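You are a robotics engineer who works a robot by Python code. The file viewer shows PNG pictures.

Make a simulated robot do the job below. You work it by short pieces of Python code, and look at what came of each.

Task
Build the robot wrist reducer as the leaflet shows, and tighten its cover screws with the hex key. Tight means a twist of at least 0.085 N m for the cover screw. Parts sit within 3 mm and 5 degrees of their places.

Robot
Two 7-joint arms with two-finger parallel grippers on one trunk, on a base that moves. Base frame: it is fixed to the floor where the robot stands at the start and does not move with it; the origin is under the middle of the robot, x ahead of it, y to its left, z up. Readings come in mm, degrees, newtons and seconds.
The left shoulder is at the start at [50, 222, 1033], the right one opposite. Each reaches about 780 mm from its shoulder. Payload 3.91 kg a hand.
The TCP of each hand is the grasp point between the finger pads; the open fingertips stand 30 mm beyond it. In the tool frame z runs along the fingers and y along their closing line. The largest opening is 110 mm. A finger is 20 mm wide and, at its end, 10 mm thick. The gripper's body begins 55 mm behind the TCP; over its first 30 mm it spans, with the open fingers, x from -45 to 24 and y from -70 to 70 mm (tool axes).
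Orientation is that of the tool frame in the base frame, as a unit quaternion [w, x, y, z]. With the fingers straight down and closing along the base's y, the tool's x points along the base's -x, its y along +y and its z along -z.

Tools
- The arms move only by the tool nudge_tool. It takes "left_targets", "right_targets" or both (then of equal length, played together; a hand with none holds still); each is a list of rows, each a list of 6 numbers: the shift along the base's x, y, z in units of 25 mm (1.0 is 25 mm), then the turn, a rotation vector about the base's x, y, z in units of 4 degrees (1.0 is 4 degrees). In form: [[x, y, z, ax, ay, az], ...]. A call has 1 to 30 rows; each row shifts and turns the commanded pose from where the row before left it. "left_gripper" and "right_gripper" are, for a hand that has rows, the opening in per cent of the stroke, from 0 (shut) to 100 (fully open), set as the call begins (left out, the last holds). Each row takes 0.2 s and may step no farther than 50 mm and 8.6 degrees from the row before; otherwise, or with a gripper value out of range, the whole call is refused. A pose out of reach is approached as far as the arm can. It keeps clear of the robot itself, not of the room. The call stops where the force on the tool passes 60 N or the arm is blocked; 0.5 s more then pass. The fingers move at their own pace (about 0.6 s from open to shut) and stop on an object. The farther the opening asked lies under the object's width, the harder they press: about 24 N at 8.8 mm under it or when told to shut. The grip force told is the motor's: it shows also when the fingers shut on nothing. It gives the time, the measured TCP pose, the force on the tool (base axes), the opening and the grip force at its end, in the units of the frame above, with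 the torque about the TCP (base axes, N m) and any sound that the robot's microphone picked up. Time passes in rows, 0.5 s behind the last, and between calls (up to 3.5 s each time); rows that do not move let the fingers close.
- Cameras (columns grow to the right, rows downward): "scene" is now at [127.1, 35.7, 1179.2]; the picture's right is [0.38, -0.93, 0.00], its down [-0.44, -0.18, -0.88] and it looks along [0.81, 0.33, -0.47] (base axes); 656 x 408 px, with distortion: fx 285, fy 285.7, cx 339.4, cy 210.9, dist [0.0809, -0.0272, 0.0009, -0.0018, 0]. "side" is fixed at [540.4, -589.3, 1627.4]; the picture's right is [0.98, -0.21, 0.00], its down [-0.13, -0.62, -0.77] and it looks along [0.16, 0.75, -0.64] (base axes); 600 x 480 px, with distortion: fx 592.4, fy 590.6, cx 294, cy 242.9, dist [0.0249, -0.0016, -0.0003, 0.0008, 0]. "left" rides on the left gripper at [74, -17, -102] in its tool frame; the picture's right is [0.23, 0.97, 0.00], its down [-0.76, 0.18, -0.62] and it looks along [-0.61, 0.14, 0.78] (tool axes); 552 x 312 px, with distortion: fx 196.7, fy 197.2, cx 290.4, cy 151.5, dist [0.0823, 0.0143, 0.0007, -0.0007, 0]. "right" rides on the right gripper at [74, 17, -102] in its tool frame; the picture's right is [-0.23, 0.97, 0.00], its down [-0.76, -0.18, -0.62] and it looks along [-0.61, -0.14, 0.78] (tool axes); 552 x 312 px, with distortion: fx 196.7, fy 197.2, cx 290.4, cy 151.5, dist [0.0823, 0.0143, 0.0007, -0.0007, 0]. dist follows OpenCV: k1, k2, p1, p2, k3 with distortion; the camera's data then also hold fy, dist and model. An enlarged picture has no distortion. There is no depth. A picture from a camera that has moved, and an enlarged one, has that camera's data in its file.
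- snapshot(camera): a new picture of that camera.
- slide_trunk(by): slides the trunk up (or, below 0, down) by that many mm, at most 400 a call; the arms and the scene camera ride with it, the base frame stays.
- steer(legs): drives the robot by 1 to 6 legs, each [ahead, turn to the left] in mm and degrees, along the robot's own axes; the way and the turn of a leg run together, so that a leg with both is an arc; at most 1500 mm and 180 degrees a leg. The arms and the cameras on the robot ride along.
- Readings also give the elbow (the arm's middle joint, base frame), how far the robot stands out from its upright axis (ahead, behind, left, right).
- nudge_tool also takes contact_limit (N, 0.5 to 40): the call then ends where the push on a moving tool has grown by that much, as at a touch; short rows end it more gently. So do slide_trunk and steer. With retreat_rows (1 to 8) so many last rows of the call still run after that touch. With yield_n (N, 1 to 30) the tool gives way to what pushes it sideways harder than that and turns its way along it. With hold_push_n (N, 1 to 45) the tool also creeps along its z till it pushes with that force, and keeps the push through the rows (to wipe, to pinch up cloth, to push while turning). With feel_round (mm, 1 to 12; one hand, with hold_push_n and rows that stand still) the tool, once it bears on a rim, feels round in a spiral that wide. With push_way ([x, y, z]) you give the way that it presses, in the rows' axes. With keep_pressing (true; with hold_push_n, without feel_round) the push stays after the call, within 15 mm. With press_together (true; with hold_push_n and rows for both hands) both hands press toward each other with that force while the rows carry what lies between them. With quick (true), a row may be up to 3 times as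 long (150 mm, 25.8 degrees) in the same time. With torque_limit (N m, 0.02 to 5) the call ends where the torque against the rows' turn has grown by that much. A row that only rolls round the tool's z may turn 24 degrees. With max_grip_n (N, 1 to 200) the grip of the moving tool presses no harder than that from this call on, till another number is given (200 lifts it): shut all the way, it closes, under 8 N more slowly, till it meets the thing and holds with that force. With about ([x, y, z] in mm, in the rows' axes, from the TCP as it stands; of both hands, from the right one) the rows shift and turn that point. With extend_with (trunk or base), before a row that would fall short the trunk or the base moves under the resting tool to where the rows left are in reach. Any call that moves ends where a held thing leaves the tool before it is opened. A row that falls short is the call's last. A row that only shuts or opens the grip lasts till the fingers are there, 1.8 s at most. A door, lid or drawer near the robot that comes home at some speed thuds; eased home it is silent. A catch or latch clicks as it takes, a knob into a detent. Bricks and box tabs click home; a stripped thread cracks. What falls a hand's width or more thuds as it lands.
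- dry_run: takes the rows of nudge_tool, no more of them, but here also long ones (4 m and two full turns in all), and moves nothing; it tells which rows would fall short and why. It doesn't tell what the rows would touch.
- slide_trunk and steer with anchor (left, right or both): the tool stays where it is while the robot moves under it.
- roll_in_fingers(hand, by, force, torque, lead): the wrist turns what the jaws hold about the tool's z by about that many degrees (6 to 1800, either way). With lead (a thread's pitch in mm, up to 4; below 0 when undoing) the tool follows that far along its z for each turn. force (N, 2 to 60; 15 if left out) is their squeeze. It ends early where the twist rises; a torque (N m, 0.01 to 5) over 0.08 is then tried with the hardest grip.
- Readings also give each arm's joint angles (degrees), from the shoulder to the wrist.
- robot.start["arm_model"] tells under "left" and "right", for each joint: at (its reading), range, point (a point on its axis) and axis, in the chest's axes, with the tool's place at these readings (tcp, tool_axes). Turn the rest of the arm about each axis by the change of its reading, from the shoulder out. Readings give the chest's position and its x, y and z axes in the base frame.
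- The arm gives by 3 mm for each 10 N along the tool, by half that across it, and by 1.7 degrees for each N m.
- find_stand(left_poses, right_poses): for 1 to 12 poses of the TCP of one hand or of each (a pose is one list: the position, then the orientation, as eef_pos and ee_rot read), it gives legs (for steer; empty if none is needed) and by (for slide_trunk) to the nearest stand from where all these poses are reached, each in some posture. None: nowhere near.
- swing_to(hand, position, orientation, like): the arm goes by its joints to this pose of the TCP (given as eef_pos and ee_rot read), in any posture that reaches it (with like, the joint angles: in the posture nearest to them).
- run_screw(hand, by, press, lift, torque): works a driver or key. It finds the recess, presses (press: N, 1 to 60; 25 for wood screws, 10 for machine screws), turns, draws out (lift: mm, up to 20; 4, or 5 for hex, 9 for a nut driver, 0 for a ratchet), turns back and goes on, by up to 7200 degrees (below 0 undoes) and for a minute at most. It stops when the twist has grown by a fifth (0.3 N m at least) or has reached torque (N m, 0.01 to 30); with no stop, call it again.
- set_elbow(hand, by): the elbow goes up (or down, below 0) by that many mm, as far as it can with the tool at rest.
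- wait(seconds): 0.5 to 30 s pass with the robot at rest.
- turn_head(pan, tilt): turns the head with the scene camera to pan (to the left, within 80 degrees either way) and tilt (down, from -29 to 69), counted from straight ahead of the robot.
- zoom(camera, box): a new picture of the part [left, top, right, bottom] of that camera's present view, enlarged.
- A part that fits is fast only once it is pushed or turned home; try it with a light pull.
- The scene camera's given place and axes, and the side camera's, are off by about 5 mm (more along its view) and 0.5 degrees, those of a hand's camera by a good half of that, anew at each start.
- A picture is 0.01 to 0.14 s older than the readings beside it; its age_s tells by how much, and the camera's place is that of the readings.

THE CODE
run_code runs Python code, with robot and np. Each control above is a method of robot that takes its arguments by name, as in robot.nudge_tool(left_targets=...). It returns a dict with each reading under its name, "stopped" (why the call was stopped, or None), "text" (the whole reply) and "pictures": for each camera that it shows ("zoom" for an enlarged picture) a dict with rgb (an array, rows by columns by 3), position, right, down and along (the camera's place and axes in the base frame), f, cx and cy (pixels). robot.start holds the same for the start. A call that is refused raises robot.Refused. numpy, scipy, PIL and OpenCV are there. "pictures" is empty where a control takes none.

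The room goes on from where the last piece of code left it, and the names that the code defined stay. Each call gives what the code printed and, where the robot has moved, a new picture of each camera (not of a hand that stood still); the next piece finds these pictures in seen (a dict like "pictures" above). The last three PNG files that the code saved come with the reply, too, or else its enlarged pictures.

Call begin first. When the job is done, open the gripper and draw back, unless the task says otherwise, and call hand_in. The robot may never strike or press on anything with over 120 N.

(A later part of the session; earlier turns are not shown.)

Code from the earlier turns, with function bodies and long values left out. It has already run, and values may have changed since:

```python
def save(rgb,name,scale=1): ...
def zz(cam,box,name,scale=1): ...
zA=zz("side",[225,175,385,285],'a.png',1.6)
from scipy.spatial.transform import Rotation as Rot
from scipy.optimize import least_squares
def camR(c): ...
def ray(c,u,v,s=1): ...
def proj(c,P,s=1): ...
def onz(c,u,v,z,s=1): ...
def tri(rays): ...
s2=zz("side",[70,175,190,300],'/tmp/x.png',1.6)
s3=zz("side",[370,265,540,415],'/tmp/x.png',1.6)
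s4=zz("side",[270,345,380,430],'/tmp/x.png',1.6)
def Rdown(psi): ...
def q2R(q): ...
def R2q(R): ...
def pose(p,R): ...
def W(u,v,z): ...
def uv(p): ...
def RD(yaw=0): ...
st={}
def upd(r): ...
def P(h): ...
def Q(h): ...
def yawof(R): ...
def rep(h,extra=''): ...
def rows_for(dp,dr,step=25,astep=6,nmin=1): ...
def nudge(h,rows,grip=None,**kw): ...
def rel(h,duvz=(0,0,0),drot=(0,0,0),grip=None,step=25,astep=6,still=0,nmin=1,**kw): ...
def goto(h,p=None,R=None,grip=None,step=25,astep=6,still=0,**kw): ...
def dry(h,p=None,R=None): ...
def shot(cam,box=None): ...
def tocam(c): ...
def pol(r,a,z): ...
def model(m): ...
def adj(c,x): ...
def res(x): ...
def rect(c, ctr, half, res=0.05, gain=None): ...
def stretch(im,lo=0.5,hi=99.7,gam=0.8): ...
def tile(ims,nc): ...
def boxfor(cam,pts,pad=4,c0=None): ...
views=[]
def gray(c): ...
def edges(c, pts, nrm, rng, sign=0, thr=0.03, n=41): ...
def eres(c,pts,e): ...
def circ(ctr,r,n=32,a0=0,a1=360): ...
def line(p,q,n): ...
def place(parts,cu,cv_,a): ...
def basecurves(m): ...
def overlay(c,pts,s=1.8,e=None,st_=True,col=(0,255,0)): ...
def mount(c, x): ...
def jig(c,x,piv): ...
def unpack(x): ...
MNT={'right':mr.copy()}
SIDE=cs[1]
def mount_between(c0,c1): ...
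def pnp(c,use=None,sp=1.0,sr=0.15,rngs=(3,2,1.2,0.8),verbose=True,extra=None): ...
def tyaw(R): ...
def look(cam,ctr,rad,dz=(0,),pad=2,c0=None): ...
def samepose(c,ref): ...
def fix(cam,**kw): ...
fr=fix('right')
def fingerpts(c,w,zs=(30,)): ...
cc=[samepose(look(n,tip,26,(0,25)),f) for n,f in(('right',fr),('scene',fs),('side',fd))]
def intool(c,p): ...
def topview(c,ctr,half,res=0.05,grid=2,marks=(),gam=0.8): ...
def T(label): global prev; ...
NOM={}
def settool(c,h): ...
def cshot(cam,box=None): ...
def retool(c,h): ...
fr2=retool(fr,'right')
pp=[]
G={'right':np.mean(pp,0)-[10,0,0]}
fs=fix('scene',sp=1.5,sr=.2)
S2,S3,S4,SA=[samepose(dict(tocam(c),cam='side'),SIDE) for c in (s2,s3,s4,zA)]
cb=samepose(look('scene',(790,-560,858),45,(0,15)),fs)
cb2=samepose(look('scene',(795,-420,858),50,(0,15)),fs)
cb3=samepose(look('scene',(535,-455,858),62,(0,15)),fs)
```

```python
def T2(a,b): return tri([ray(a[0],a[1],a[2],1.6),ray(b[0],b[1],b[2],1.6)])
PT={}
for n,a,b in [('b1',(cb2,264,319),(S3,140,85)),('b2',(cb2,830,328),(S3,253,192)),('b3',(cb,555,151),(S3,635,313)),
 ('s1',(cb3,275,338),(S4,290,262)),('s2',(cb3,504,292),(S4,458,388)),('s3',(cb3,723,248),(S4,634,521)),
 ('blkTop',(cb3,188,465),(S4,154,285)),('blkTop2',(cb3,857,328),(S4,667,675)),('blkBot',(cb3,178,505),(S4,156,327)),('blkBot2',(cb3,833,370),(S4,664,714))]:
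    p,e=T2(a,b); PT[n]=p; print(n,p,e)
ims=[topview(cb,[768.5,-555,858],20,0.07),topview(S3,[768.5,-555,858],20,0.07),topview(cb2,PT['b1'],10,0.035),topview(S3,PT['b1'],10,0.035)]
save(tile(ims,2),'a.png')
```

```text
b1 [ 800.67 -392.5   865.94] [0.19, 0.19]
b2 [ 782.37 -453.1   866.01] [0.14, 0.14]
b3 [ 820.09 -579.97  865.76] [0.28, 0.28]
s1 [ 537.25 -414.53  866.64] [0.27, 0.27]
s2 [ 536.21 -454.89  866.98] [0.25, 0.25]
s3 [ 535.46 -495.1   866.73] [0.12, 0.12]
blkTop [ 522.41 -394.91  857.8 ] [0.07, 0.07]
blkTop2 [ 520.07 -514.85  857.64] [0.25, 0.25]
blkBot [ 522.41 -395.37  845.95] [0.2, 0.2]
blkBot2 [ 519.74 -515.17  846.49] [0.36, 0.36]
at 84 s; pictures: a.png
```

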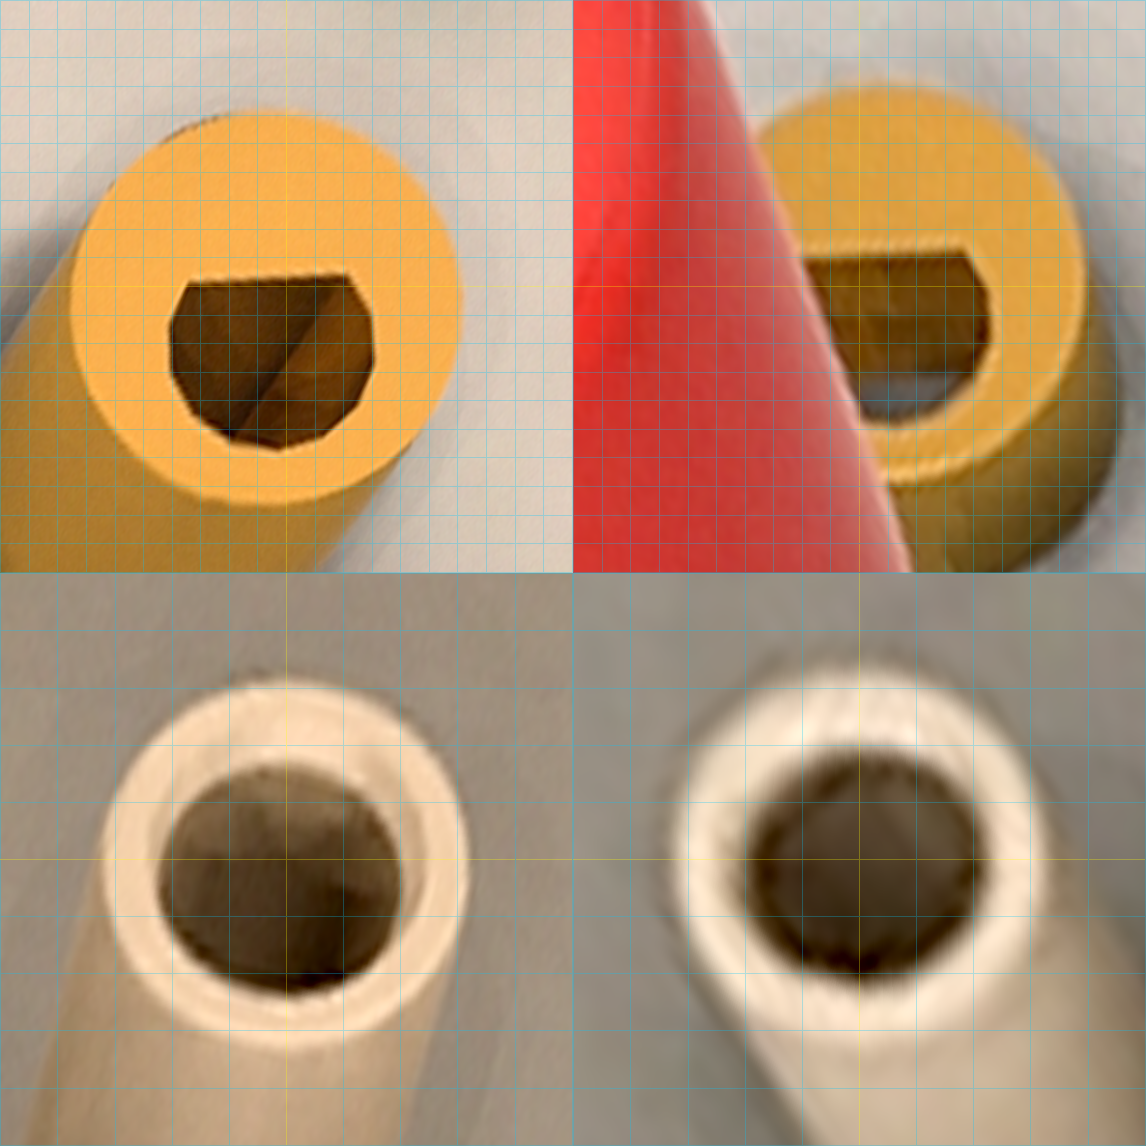

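```python
ZT=846.1
def fitcurves(cams,fn,x0,sig,rngs=(2.5,1.5,0.9,0.6),verbose=True,thr=0.02):
    x0=np.array(x0,float); x=x0.copy(); sig=np.array(sig,float)
    for rng in rngs:
        cur=fn(x); E=[edges(c,cur[0],cur[1],rng,cur[2],thr=thr) for c in cams]
        def f(x):
            pts=fn(x)[0]; r_=np.concatenate([eres(c,pts,e) for c,e in zip(cams,E)])/0.2; s=max(1,rng/0.8)
            return np.r_[np.sign(r_)*np.sqrt(np.log1p((r_/s)**2))*s*0.5,(x-x0)/sig]
        x=least_squares(f,x,max_nfev=20).x
    if verbose:
        pts=fn(x)[0]; print('fit',x,[(int(e['ok'].sum()),round(float(np.median(np.abs(eres(c,pts,e)))),2)) for c,e in zip(cams,E) if e['ok'].any()])
    return x
def camcurves(x,R=13.75,ecc=2.7,rh=7.2,fl=4.8):
    # x: hole centre u,v, top z, direction of the flat ; ecc>0: outer centre lies toward the flat
    z=x[2]; a=np.degrees(np.arccos(fl/rh)); hw=np.sqrt(rh*rh-fl*fl)
    parts=[(circ([ecc,0,z],R,60),0,'o'),(circ([0,0,z],rh,30,a+5,355-a),0,'h'),(line([fl,-hw*.85,z],[fl,hw*.85,z],16),0,'f')]
    return place(parts,x[0],x[1],x[3])
x=fitcurves([cb,S3],lambda x:camcurves(x[:4],*x[4:]),[767,-556.5,856,2.9,13.75,2.7,7.2,4.8],[3,3,2,5,.5,1,.5,.5])
BR=x
ims=[topview(c,[x[0],x[1],x[2]],20,0.07,grid=0,marks=camcurves(x[:4],*x[4:])[0]) for c in (cb,S3)]
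save(tile(ims,2),'a.png')
sd=samepose(dict(tocam(robot.start['pictures']['side']),cam='side'),SIDE)
sc=samepose(cshot('scene'),fs)
print('cantop',tri([ray(sd,434,317),ray(sc,545,17)]))
print('can base',onz(S3,292,660,ZT,1.6))
print('leaflet bottom',onz(sd,317,223,ZT),onz(sd,499,320,ZT),onz(sc,210,104,ZT),onz(sc,424,79,ZT))
save(sc['rgb'],'b.png',1.6)
```

```text
fit [ 768.17 -556.52  855.33    4.37   13.85    2.92    7.19    4.94] [(106, 0.07), (94, 0.2)]
cantop (array([ 634.09, -565.6 , 1024.53]), [2.75, 2.75])
can base [ 639.32 -564.26  846.1 ]
leaflet bottom [ 868.42 -164.93  846.1 ] [ 868.93 -585.06  846.1 ] [ 871.52 -166.16  846.1 ] [ 855.09 -580.17  846.1 ]
at 84 s; pictures: a.png, b.png
```

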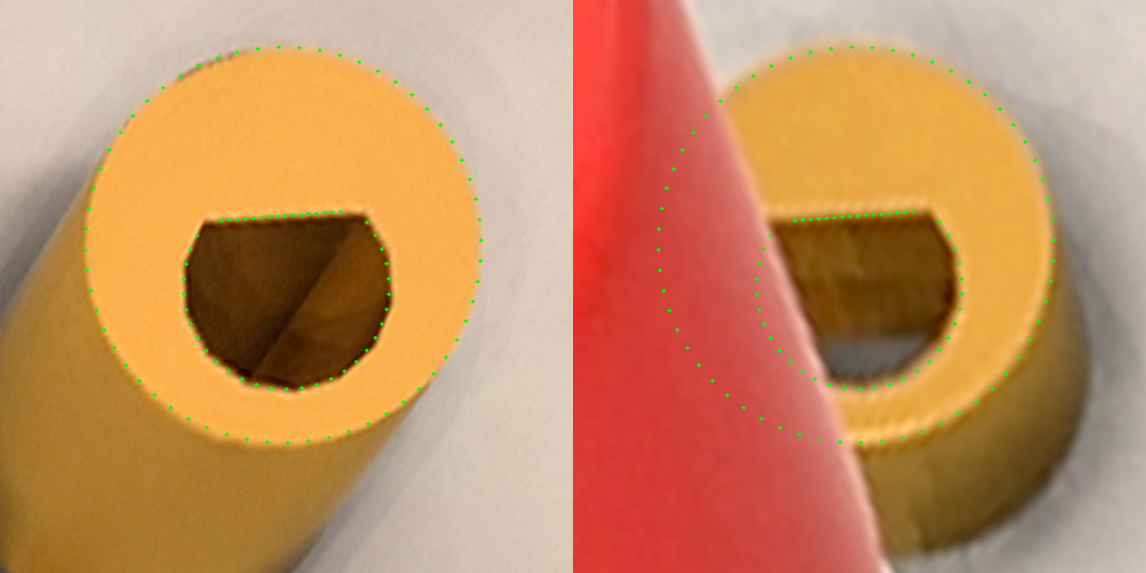

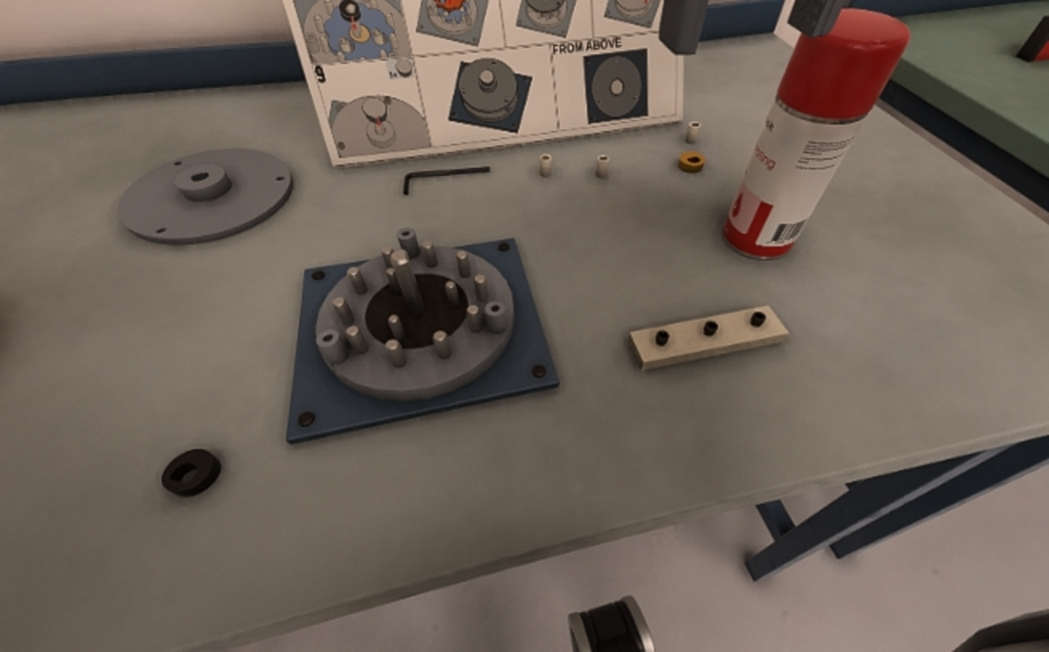

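```python
CAN=np.array([637,-565.]); 
def clear(h='right'):
    ch=uv(np.array(st['chest position'])); sh=ch+[50,-222 if h=='right' else 222,0]
    el=uv(np.array(st[h+'_elbow'])); zt=uv(Q(h).apply([0,0,1])); wr=uv(P(h))-190*zt
    out=[]
    for a,b in((sh,el),(el,wr)):
        p=a+np.linspace(0,1,40)[:,None]*(b-a)
        d=np.hypot(np.maximum(np.linalg.norm(p[:,:2]-CAN,axis=1)-33,0),np.maximum(p[:,2]-1029,0)); out.append(round(float(d.min())))
    return 'axis-to-can %s elbow %s j %s chest z %.0f'%(out,el.round(),st[h+'_joint angles'],ch[2])
print(dry('right',(740,-430,1070),RD(-70)))
goto('right',(740,-430,1070),RD(-70),grip=40); rep('right',clear())
goto('right',(771,-430,1020),RD(-80)); rep('right',clear())
goto('right',(771,-490,1020),RD(-80)); rep('right',clear())
```

```text
every row is in reach
R uvz [ 739.28 -431.24 1067.3 ] yaw -70.4 tilt [-0.21 -0.3 ] F [ 0.44 -0.07 -0.6 ] T [-0.01 -0.01  0.  ] w 43.8 g 0.1 stop None axis-to-can [186, 180] elbow [ 507. -585. 1187.] j [123.9, 25.5, -105.4, 64.3, -62.7, 103.5, -71.9] chest z 1034
R uvz [ 771.1  -429.11 1021.3 ] yaw -79.7 tilt [0. 0.] F [ 0.24 -0.18  0.  ] T [-0.05  0.01  0.01] w 43.8 g 0.1 stop None axis-to-can [153, 146] elbow [ 527. -575. 1162.] j [118.3, 23.3, -107.5, 60.0, -65.0, 98.3, -65.6] chest z 1034
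R uvz [ 769.64 -490.61 1021.8 ] yaw -79.7 tilt [ 0.16 -0.04] F [ 1.04  0.24 -0.6 ] T [-0.02 -0.02  0.  ] w 43.8 g 0.1 stop None axis-to-can [165, 148] elbow [ 512. -609. 1161.] j [119.4, 30.1, -109.6, 60.8, -66.2, 98.8, -72.1] chest z 1035
at 89 s; pictures: scene, right, side
```

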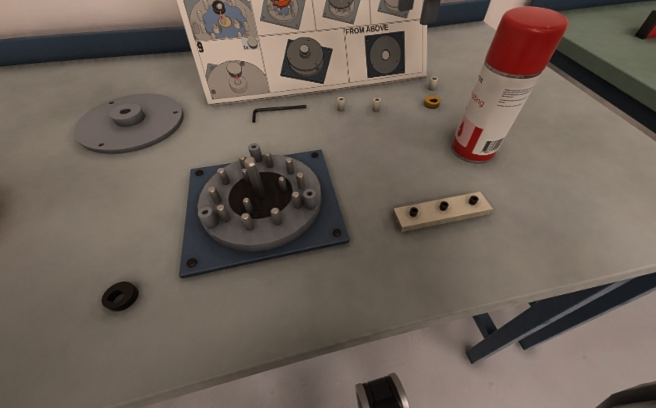

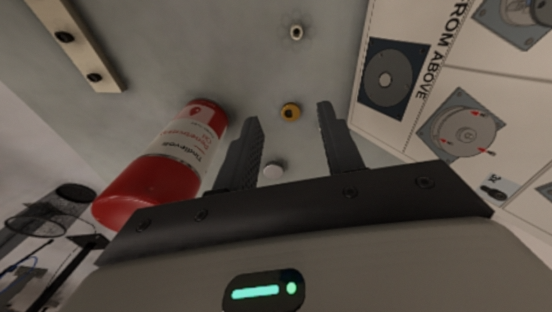

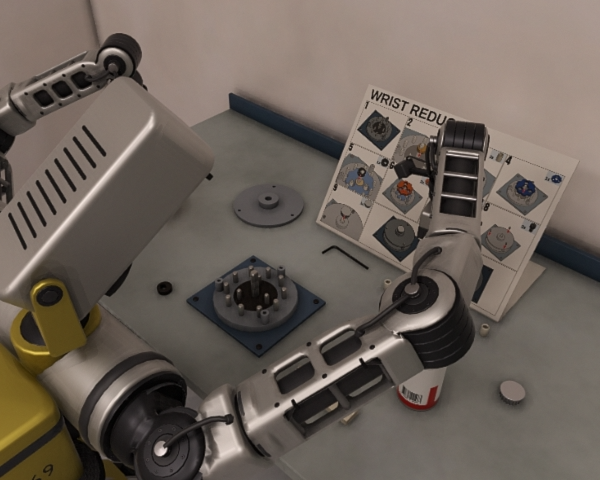

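```python
upd(robot.slide_trunk(by=80,anchor='both')); rep('right',clear()); rep('left')
upd(robot.set_elbow(hand='right',by=40)); rep('right',clear())
goto('right',(771,-556,1000),RD(-70)); rep('right',clear())
```

```text
R uvz [ 769.7  -490.53 1020.5 ] yaw -79.7 tilt [ 0.16 -0.04] F [ 0.15 -1.34  0.4 ] T [-0.02  0.02 -0.01] w 43.8 g 0.1 stop None axis-to-can [206, 181] elbow [ 519. -626. 1209.] j [113.9, 33.7, -113.0, 69.6, -68.6, 88.7, -68.6] chest z 1114
L uvz [ 598.51   38.97 1048.9 ] yaw 0.0 tilt [ 0.11 -0.04] F [ 0.38 -0.15 -0.4 ] T [-0.02  0.    0.  ] w 110.2 g 0.0 stop None 
R uvz [ 769.71 -491.03 1022.1 ] yaw -79.7 tilt [ 0.16 -0.04] F [ 0.8  -0.94  0.3 ] T [-0.01  0.01  0.  ] w 43.8 g 0.1 stop None axis-to-can [236, 196] elbow [ 509. -606. 1246.] j [122.5, 29.2, -130.1, 69.4, -55.6, 80.9, -72.8] chest z 1114
R uvz [ 772.25 -556.03  998.5 ] yaw -70.1 tilt [0.11 0.23] F [-0.19  0.26  0.4 ] T [-0.02  0.04 -0.02] w 43.8 g 0.0 stop None axis-to-can [224, 169] elbow [ 500. -647. 1216.] j [116.4, 38.2, -123.4, 67.7, -64.7, 83.6, -88.1] chest z 1114
at 93 s; pictures: scene, right, side
```

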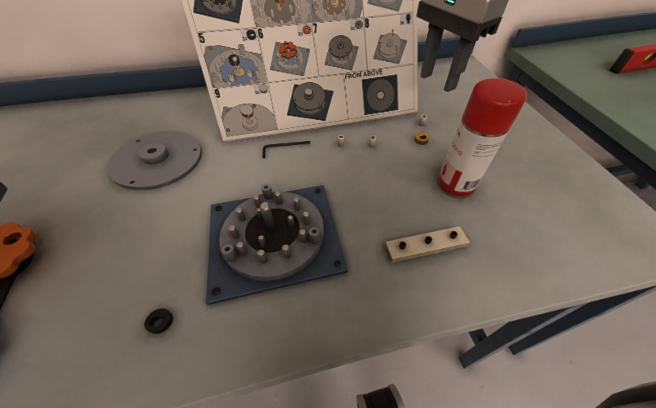

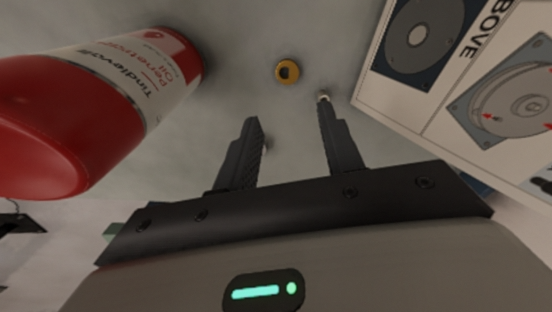

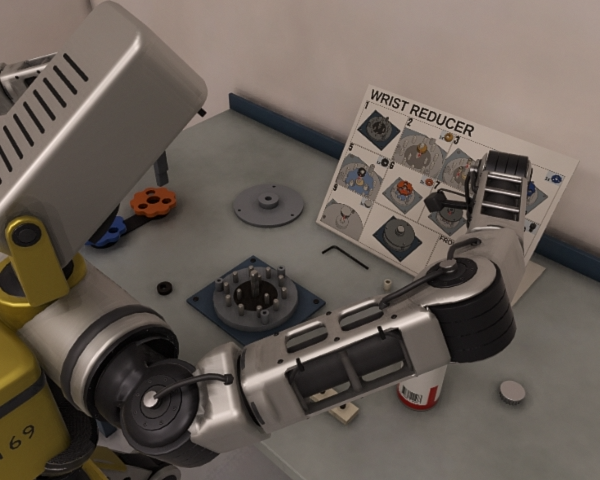

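```python
goto('right',(771,-556,1000),RD(-42))
goto('right',(771,-556,925),RD(-42),contact_limit=6,still=1); rep('right',clear())
CD=(13.85,2.92,7.19,4.94)
c=look('right',[771,-556,855.5],22)
x=fitcurves([c],lambda x:camcurves(x,*CD),[768.2,-556.5,855.6,4],[3,3,.01,5])
print(c['tp'],tyaw(c['tR']))
save(overlay(c,camcurves(x,*CD)[0]),'a.png')
fs=fix('scene',sp=1.5,sr=.2)
c2=samepose(look('scene',[740,-556,940],110,(-90,90)),fs); save(c2['rgb'],'b.png',1.5)
```

```text
R uvz [ 769.73 -555.94  924.  ] yaw -41.9 tilt [-0.05 -0.25] F [-0.04 -0.22 -0.6 ] T [0.   0.   0.01] w 43.8 g 0.1 stop None axis-to-can [192, 106] elbow [ 507. -653. 1175.] j [107.9, 40.1, -122.1, 70.8, -70.2, 76.1, -113.8] chest z 1115
fit [ 768.61 -553.48  855.6     4.11] [(106, 0.06)]
[ 772.27 -555.37  924.1 ] -41.64839951890244
pnp scene [ 0.   -0.36  0.44 -0.02 -0.   -0.  ] n 357 med 0.14
at 98 s; pictures: scene, right, side, a.png, b.png
```

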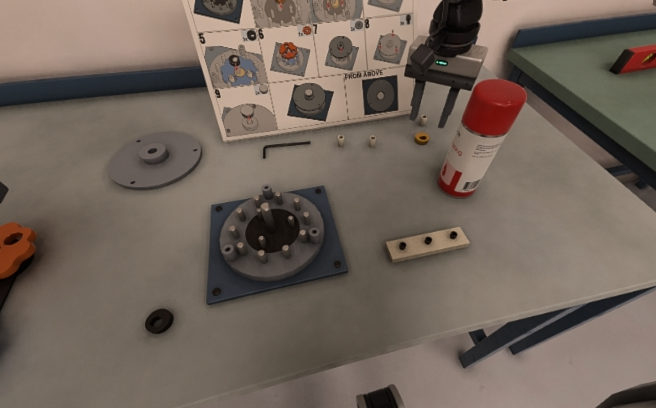

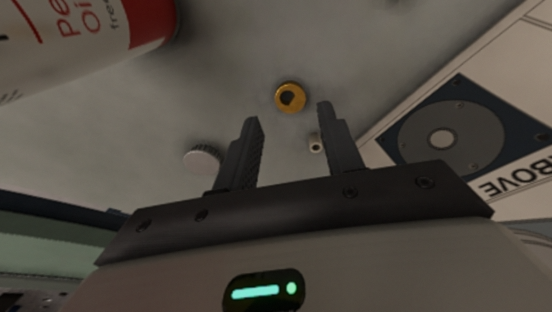

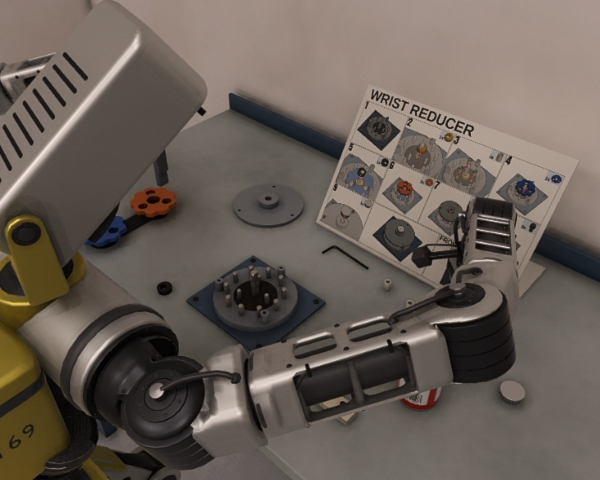

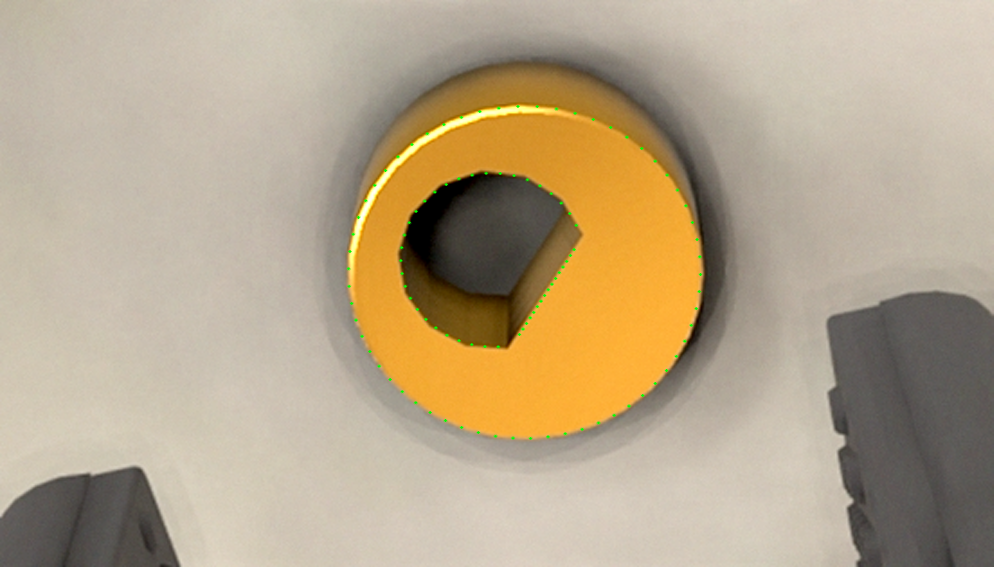

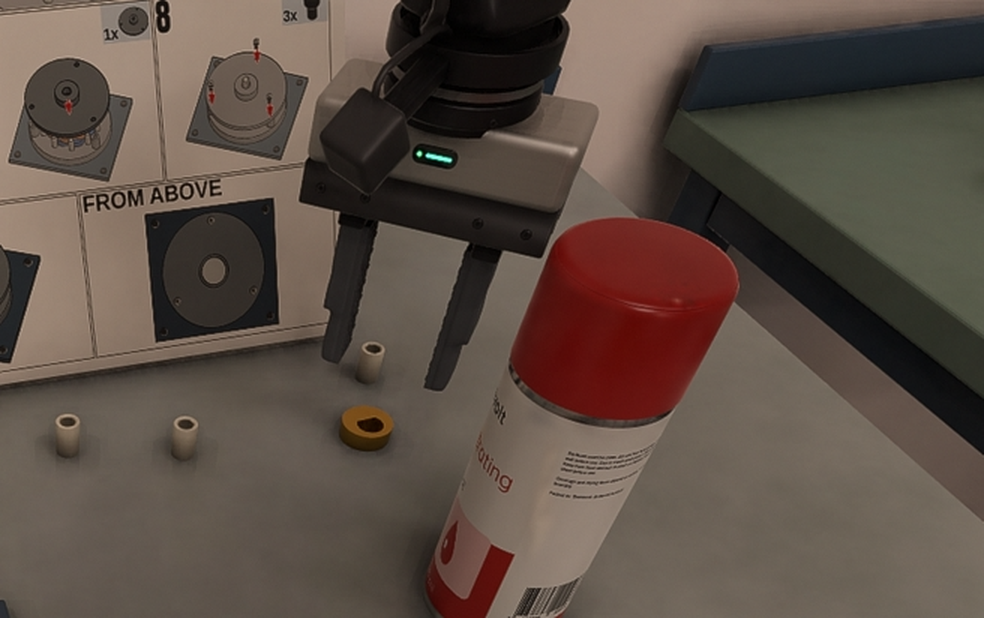

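```python
def tipof(c): return c['tp']+c['tR'].apply(G[c['cam']])
def dirv(a): return np.array([np.cos(np.radians(a)),np.sin(np.radians(a)),0])
def seecam(h,x0,sz=1.0,CDx=None,rngs=(3,2,1.2,0.7)):
    CDx=CD if CDx is None else CDx
    c=look(h,x0[:3],22); x=fitcurves([c],lambda x:camcurves(x,*CDx),x0,[3,3,sz,5],rngs=rngs)
    oc=x[:3]+CDx[1]*dirv(x[3]); print('outer centre - tip',oc-tipof(c),'flat-yaw %.1f'%(x[3]-tyaw(c['tR'])))
    return c,x,oc-tipof(c)
upd(robot.set_elbow(hand='right',by=25)); rep('right',clear())
c,x,d=seecam('right',[768.4,-555,855.6,4])
rel('right',(d[0],d[1],d[2]+5),contact_limit=5,still=1); rep('right',clear())
c,x,d=seecam('right',[768.4,-555,855.6,4])
save(overlay(c,camcurves(x,*CD)[0]),'a.png')
```

```text
R uvz [ 769.87 -555.92  924.2 ] yaw -41.9 tilt [ 0.02 -0.16] F [-0.69  0.25 -0.4 ] T [ 0.    0.02 -0.04] w 43.8 g 0.1 stop None axis-to-can [205, 112] elbow [ 507. -643. 1197.] j [113.3, 37.0, -132.7, 70.9, -62.2, 71.4, -116.0] chest z 1113
fit [ 768.8  -553.17  856.3     4.17] [(106, 0.07)]
outer centre - tip [ -0.14   2.29 -34.14] flat-yaw 45.8
R uvz [ 768.77 -553.16  896.7 ] yaw -41.9 tilt [-0.05 -0.25] F [-0.44  0.07 -0.8 ] T [ 0.04 -0.01  0.  ] w 43.8 g 0.0 stop None axis-to-can [188, 88] elbow [ 512. -649. 1176.] j [107.6, 38.4, -127.6, 70.8, -67.4, 70.8, -114.2] chest z 1113
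fit [ 767.91 -554.29  856.41    3.77] [(106, 0.08)]
outer centre - tip [ 0.2  -0.07 -6.62] flat-yaw 45.5
at 100 s; pictures: scene, right, side, a.png
```

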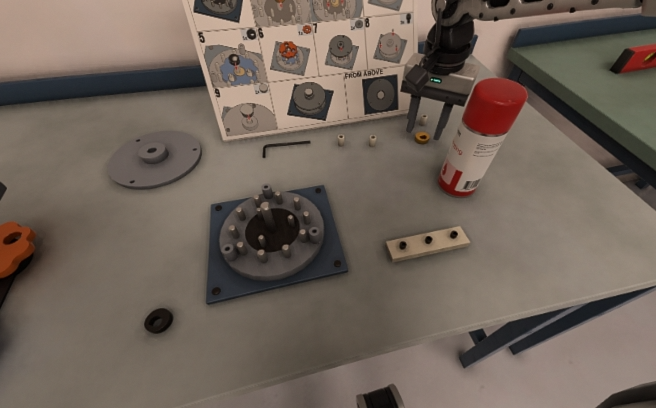

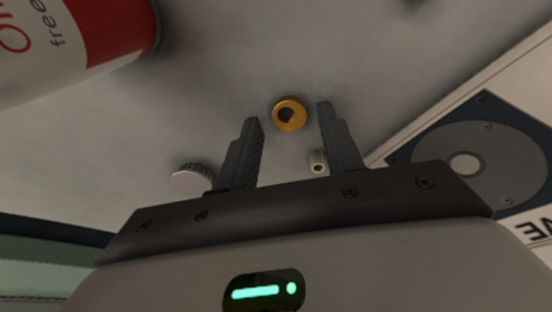

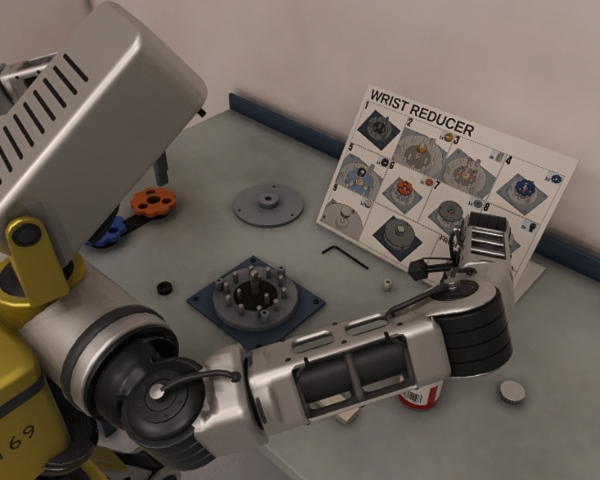

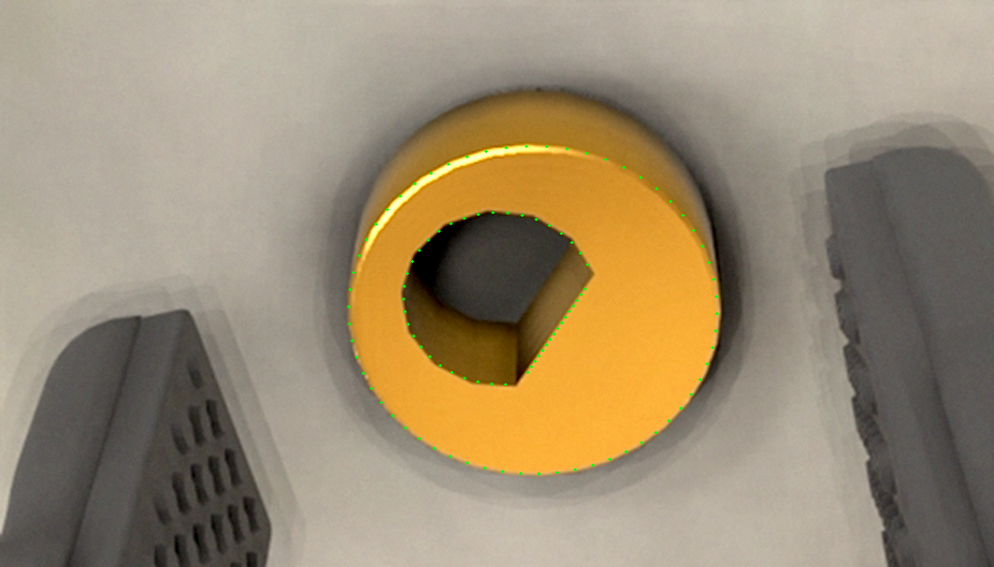

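```python
rel('right',(0,0,-14.3),contact_limit=4,still=1); rep('right',clear())
c,x,d=seecam('right',[768.4,-555,855.6,4])
rel('right',grip=0,max_grip_n=20,nmin=2); rep('right')
rel('right',(0,0,25),step=10,still=1); rep('right')
tp=uv(P('right'))
c,x,d=seecam('right',[tp[0]-2.9,tp[1],tp[2]-34+8,4])
save(overlay(c,camcurves(x,*CD)[0]),'a.png')
```

```text
R uvz [ 769.93 -552.76  882.5 ] yaw -41.9 tilt [-0.05 -0.25] F [ 0.32 -0.23 -0.4 ] T [ 0.04 -0.02 -0.01] w 43.8 g 0.1 stop None axis-to-can [176, 74] elbow [ 513. -652. 1158.] j [103.5, 39.4, -123.2, 70.5, -71.3, 71.2, -113.3] chest z 1113
fit [ 766.97 -554.22  856.8     3.38] [(106, 0.08)]
outer centre - tip [ 0.37 -0.17  7.84] flat-yaw 45.1
R uvz [ 769.98 -552.67  882.7 ] yaw -41.9 tilt [-0.05 -0.25] F [0.23 0.32 0.1 ] T [ 0.01  0.01 -0.01] w 26.9 g 18.2 stop None 
R uvz [ 769.37 -551.99  907.5 ] yaw -41.8 tilt [-0.22 -0.27] F [ 0.38 -0.15  0.1 ] T [0. 0. 0.] w 26.9 g 18.4 stop None 
fit [ 767.03 -553.1   882.3     3.15] [(105, 0.11)]
outer centre - tip [ 0.39 -0.3   7.4 ] flat-yaw 44.9
at 104 s; pictures: scene, right, side, a.png
```

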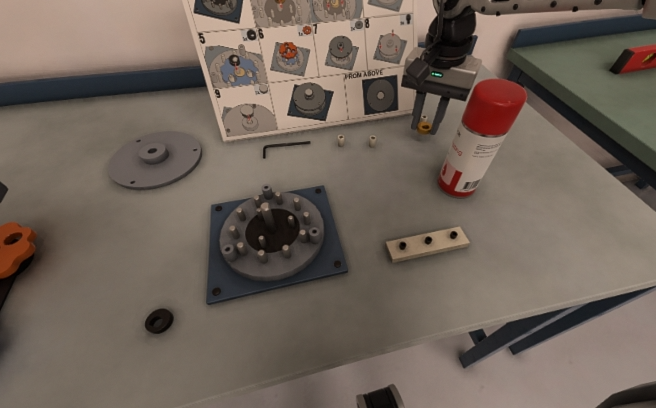

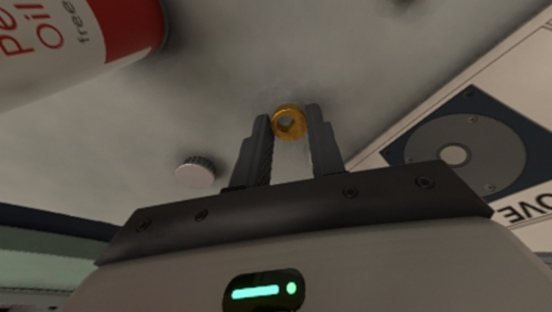

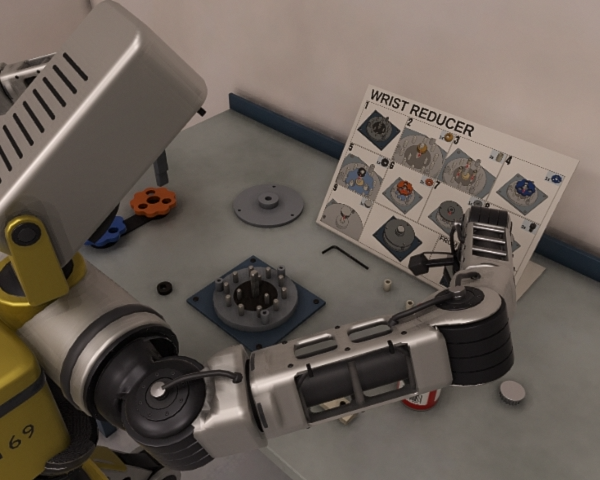

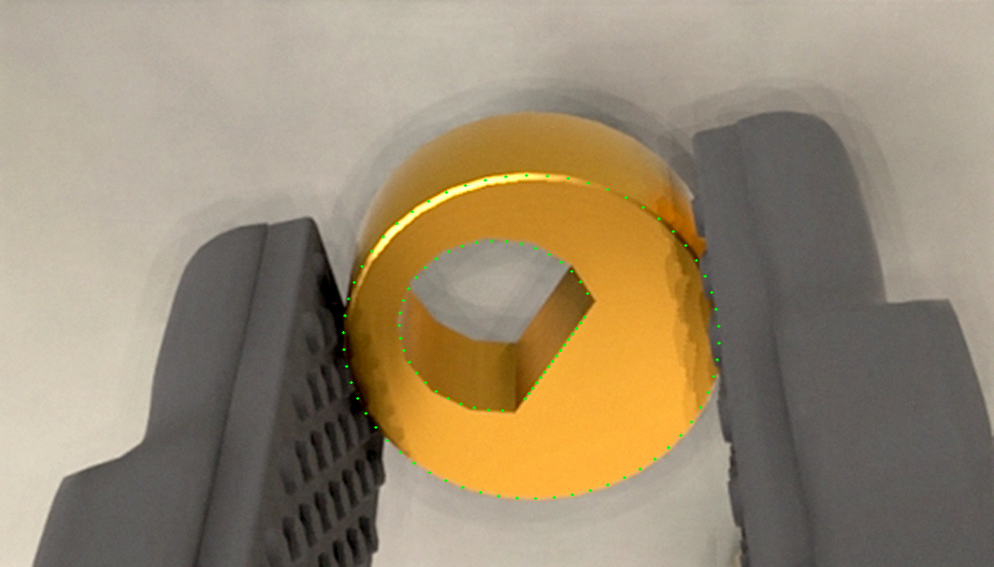

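```python
rel('right',(0,0,35),step=15)
goto('right',(765,-450,945),RD(-60),step=20)
goto('right',(725,-400,945),RD(-90),step=20)
goto('right',(725,-400,890),RD(-90),step=15,still=1); rep('right',clear())
rel('right',(0,0,-12),step=1.5,contact_limit=2.5); rep('right')
```

```text
STOPPED stopped in row 5 (right hand): the held thing left the tool; the commanded pose is now the measured one
R uvz [ 726.06 -399.94  891.  ] yaw -89.9 tilt [-0.05 -0.15] F [ 0.09 -0.56 -0.8 ] T [ 0.02 -0.01 -0.01] w 0.0 g 18.8 stop None axis-to-can [175, 112] elbow [ 542. -592. 1191.] j [108.9, 25.9, -125.4, 85.5, -69.2, 65.9, -40.2] chest z 1114
R uvz [ 725.18 -400.3   879.9 ] yaw -89.9 tilt [ 0.05 -0.1 ] F [-0.05 -0.58  2.3 ] T [ 0.02  0.02 -0.01] w 0.0 g 18.6 stop None
at 111 s; pictures: scene, right, side
```

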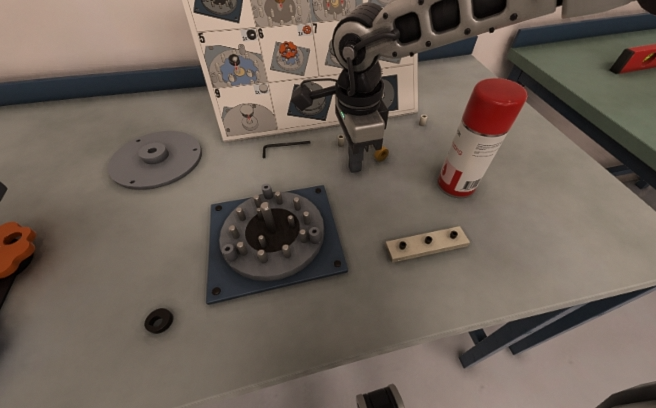

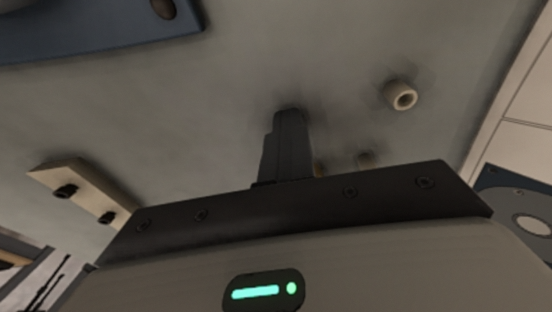

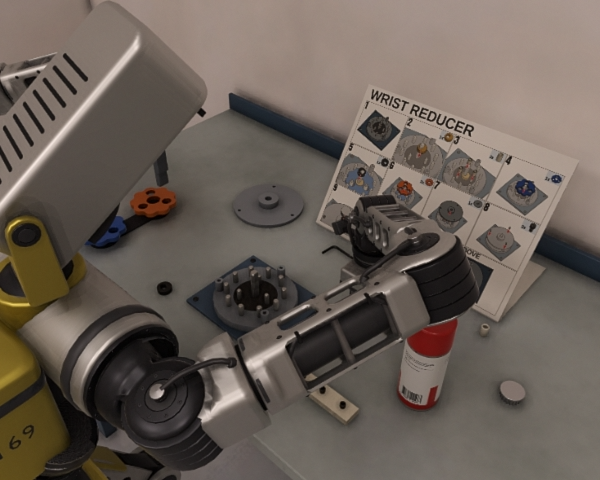

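```python
class Halt(Exception): pass
def nudge(h,rows,grip=None,ok=False,**kw):
    r=None
    for i in range(0,len(rows),30):
        a={h+'_targets':rows[i:i+30]}
        if grip is not None: a[h+'_gripper']=float(grip)
        r=upd(robot.nudge_tool(**a,**kw))
        snd=[l for l in r['text'].split('\n') if 'sound' in l.lower() or 'heard' in l.lower()]
        if snd: print(snd)
        if r['stopped']:
            print('STOPPED',r['stopped'])
            if not ok or 'left the tool' in r['stopped']: rep(h); raise Halt(r['stopped'])
            break
    return r
rel('right',(0,0,90),step=15)
fs=fix('scene',sp=1.5,sr=.2)
c2=samepose(look('scene',[770,-450,856],70,(-10,15)),fs); save(c2['rgb'],'a.png',1.5)
c=look('right',[765,-460,856],50,(-10,15)); save(c['rgb'],'b.png',1.8)
```

```text
pnp scene [-0.24 -0.39  0.48 -0.01 -0.02  0.  ] n 358 med 0.12
at 114 s; pictures: scene, right, side, a.png, b.png
```

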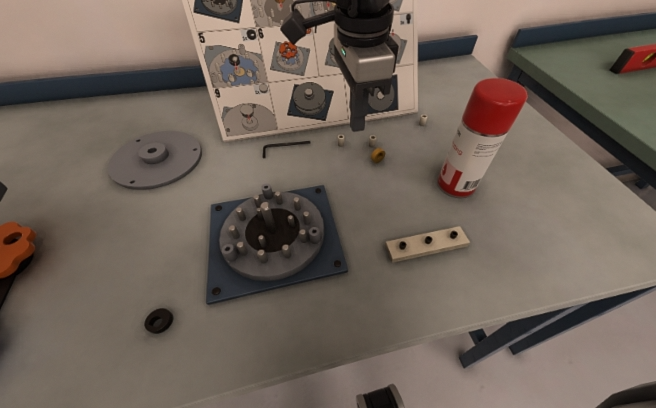

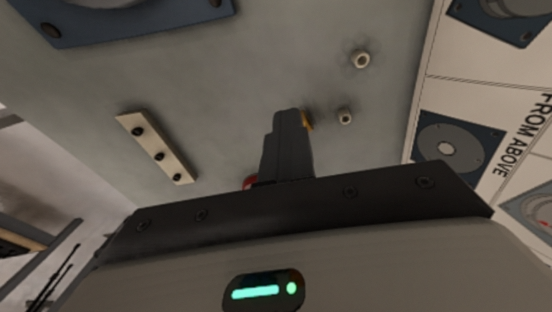

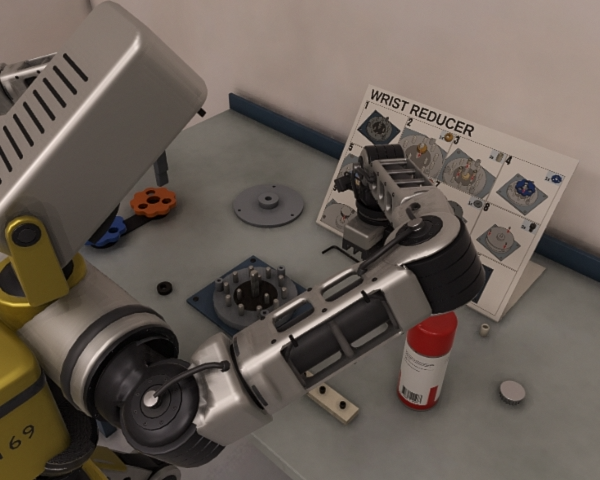

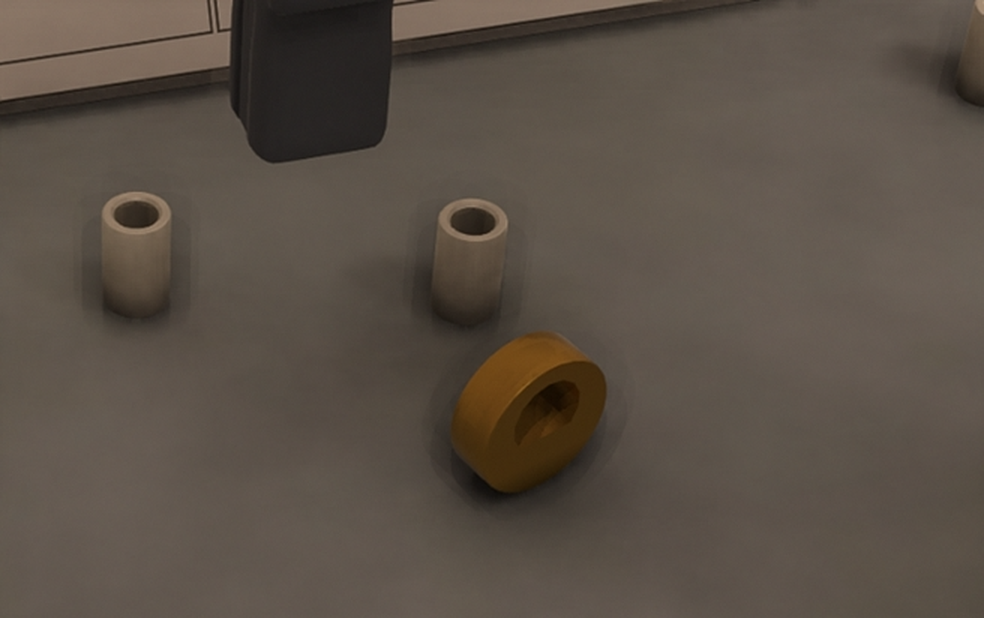

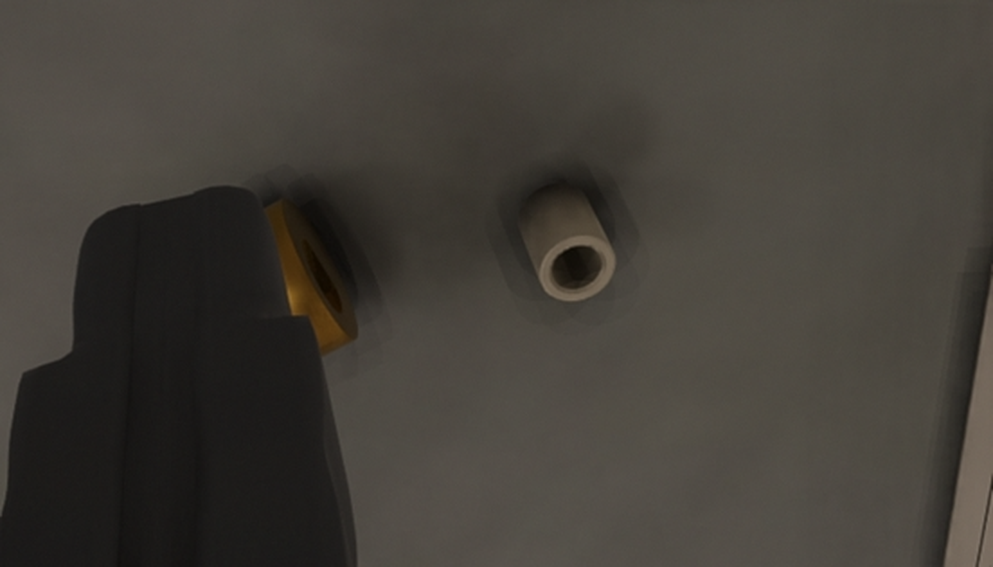

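```python
goto('right',(725,-400,1000),RD(-90),grip=50)
c2=samepose(look('scene',[735,-455,860],22,(-14,14)),fix('scene',sp=1.5,sr=.2)); 
print(dry('right',(735,-470,990),RD(-190)))
goto('right',(735,-455,990),RD(-100)); rep('right',clear())
c=look('right',[735,-455,860],28,(-14,14)); save(stretch(c['rgb']),'b.png',1.8); save(stretch(c2['rgb']),'a.png',1.5)
```

```text
pnp scene [-0.16 -0.25  0.59 -0.03  0.   -0.02] n 357 med 0.15 
every row is in reach
R uvz [ 734.59 -454.22  989.3 ] yaw -99.9 tilt [-0.28  0.38] F [-0.39 -0.71 -0.4 ] T [ 0.01  0.03 -0.01] w 55.1 g 0.1 stop None axis-to-can [226, 168] elbow [ 507. -625. 1227.] j [118.4, 33.5, -122.1, 83.0, -63.9, 78.7, -39.9] chest z 1114
at 116 s; pictures: scene, right, side, b.png, a.png
```

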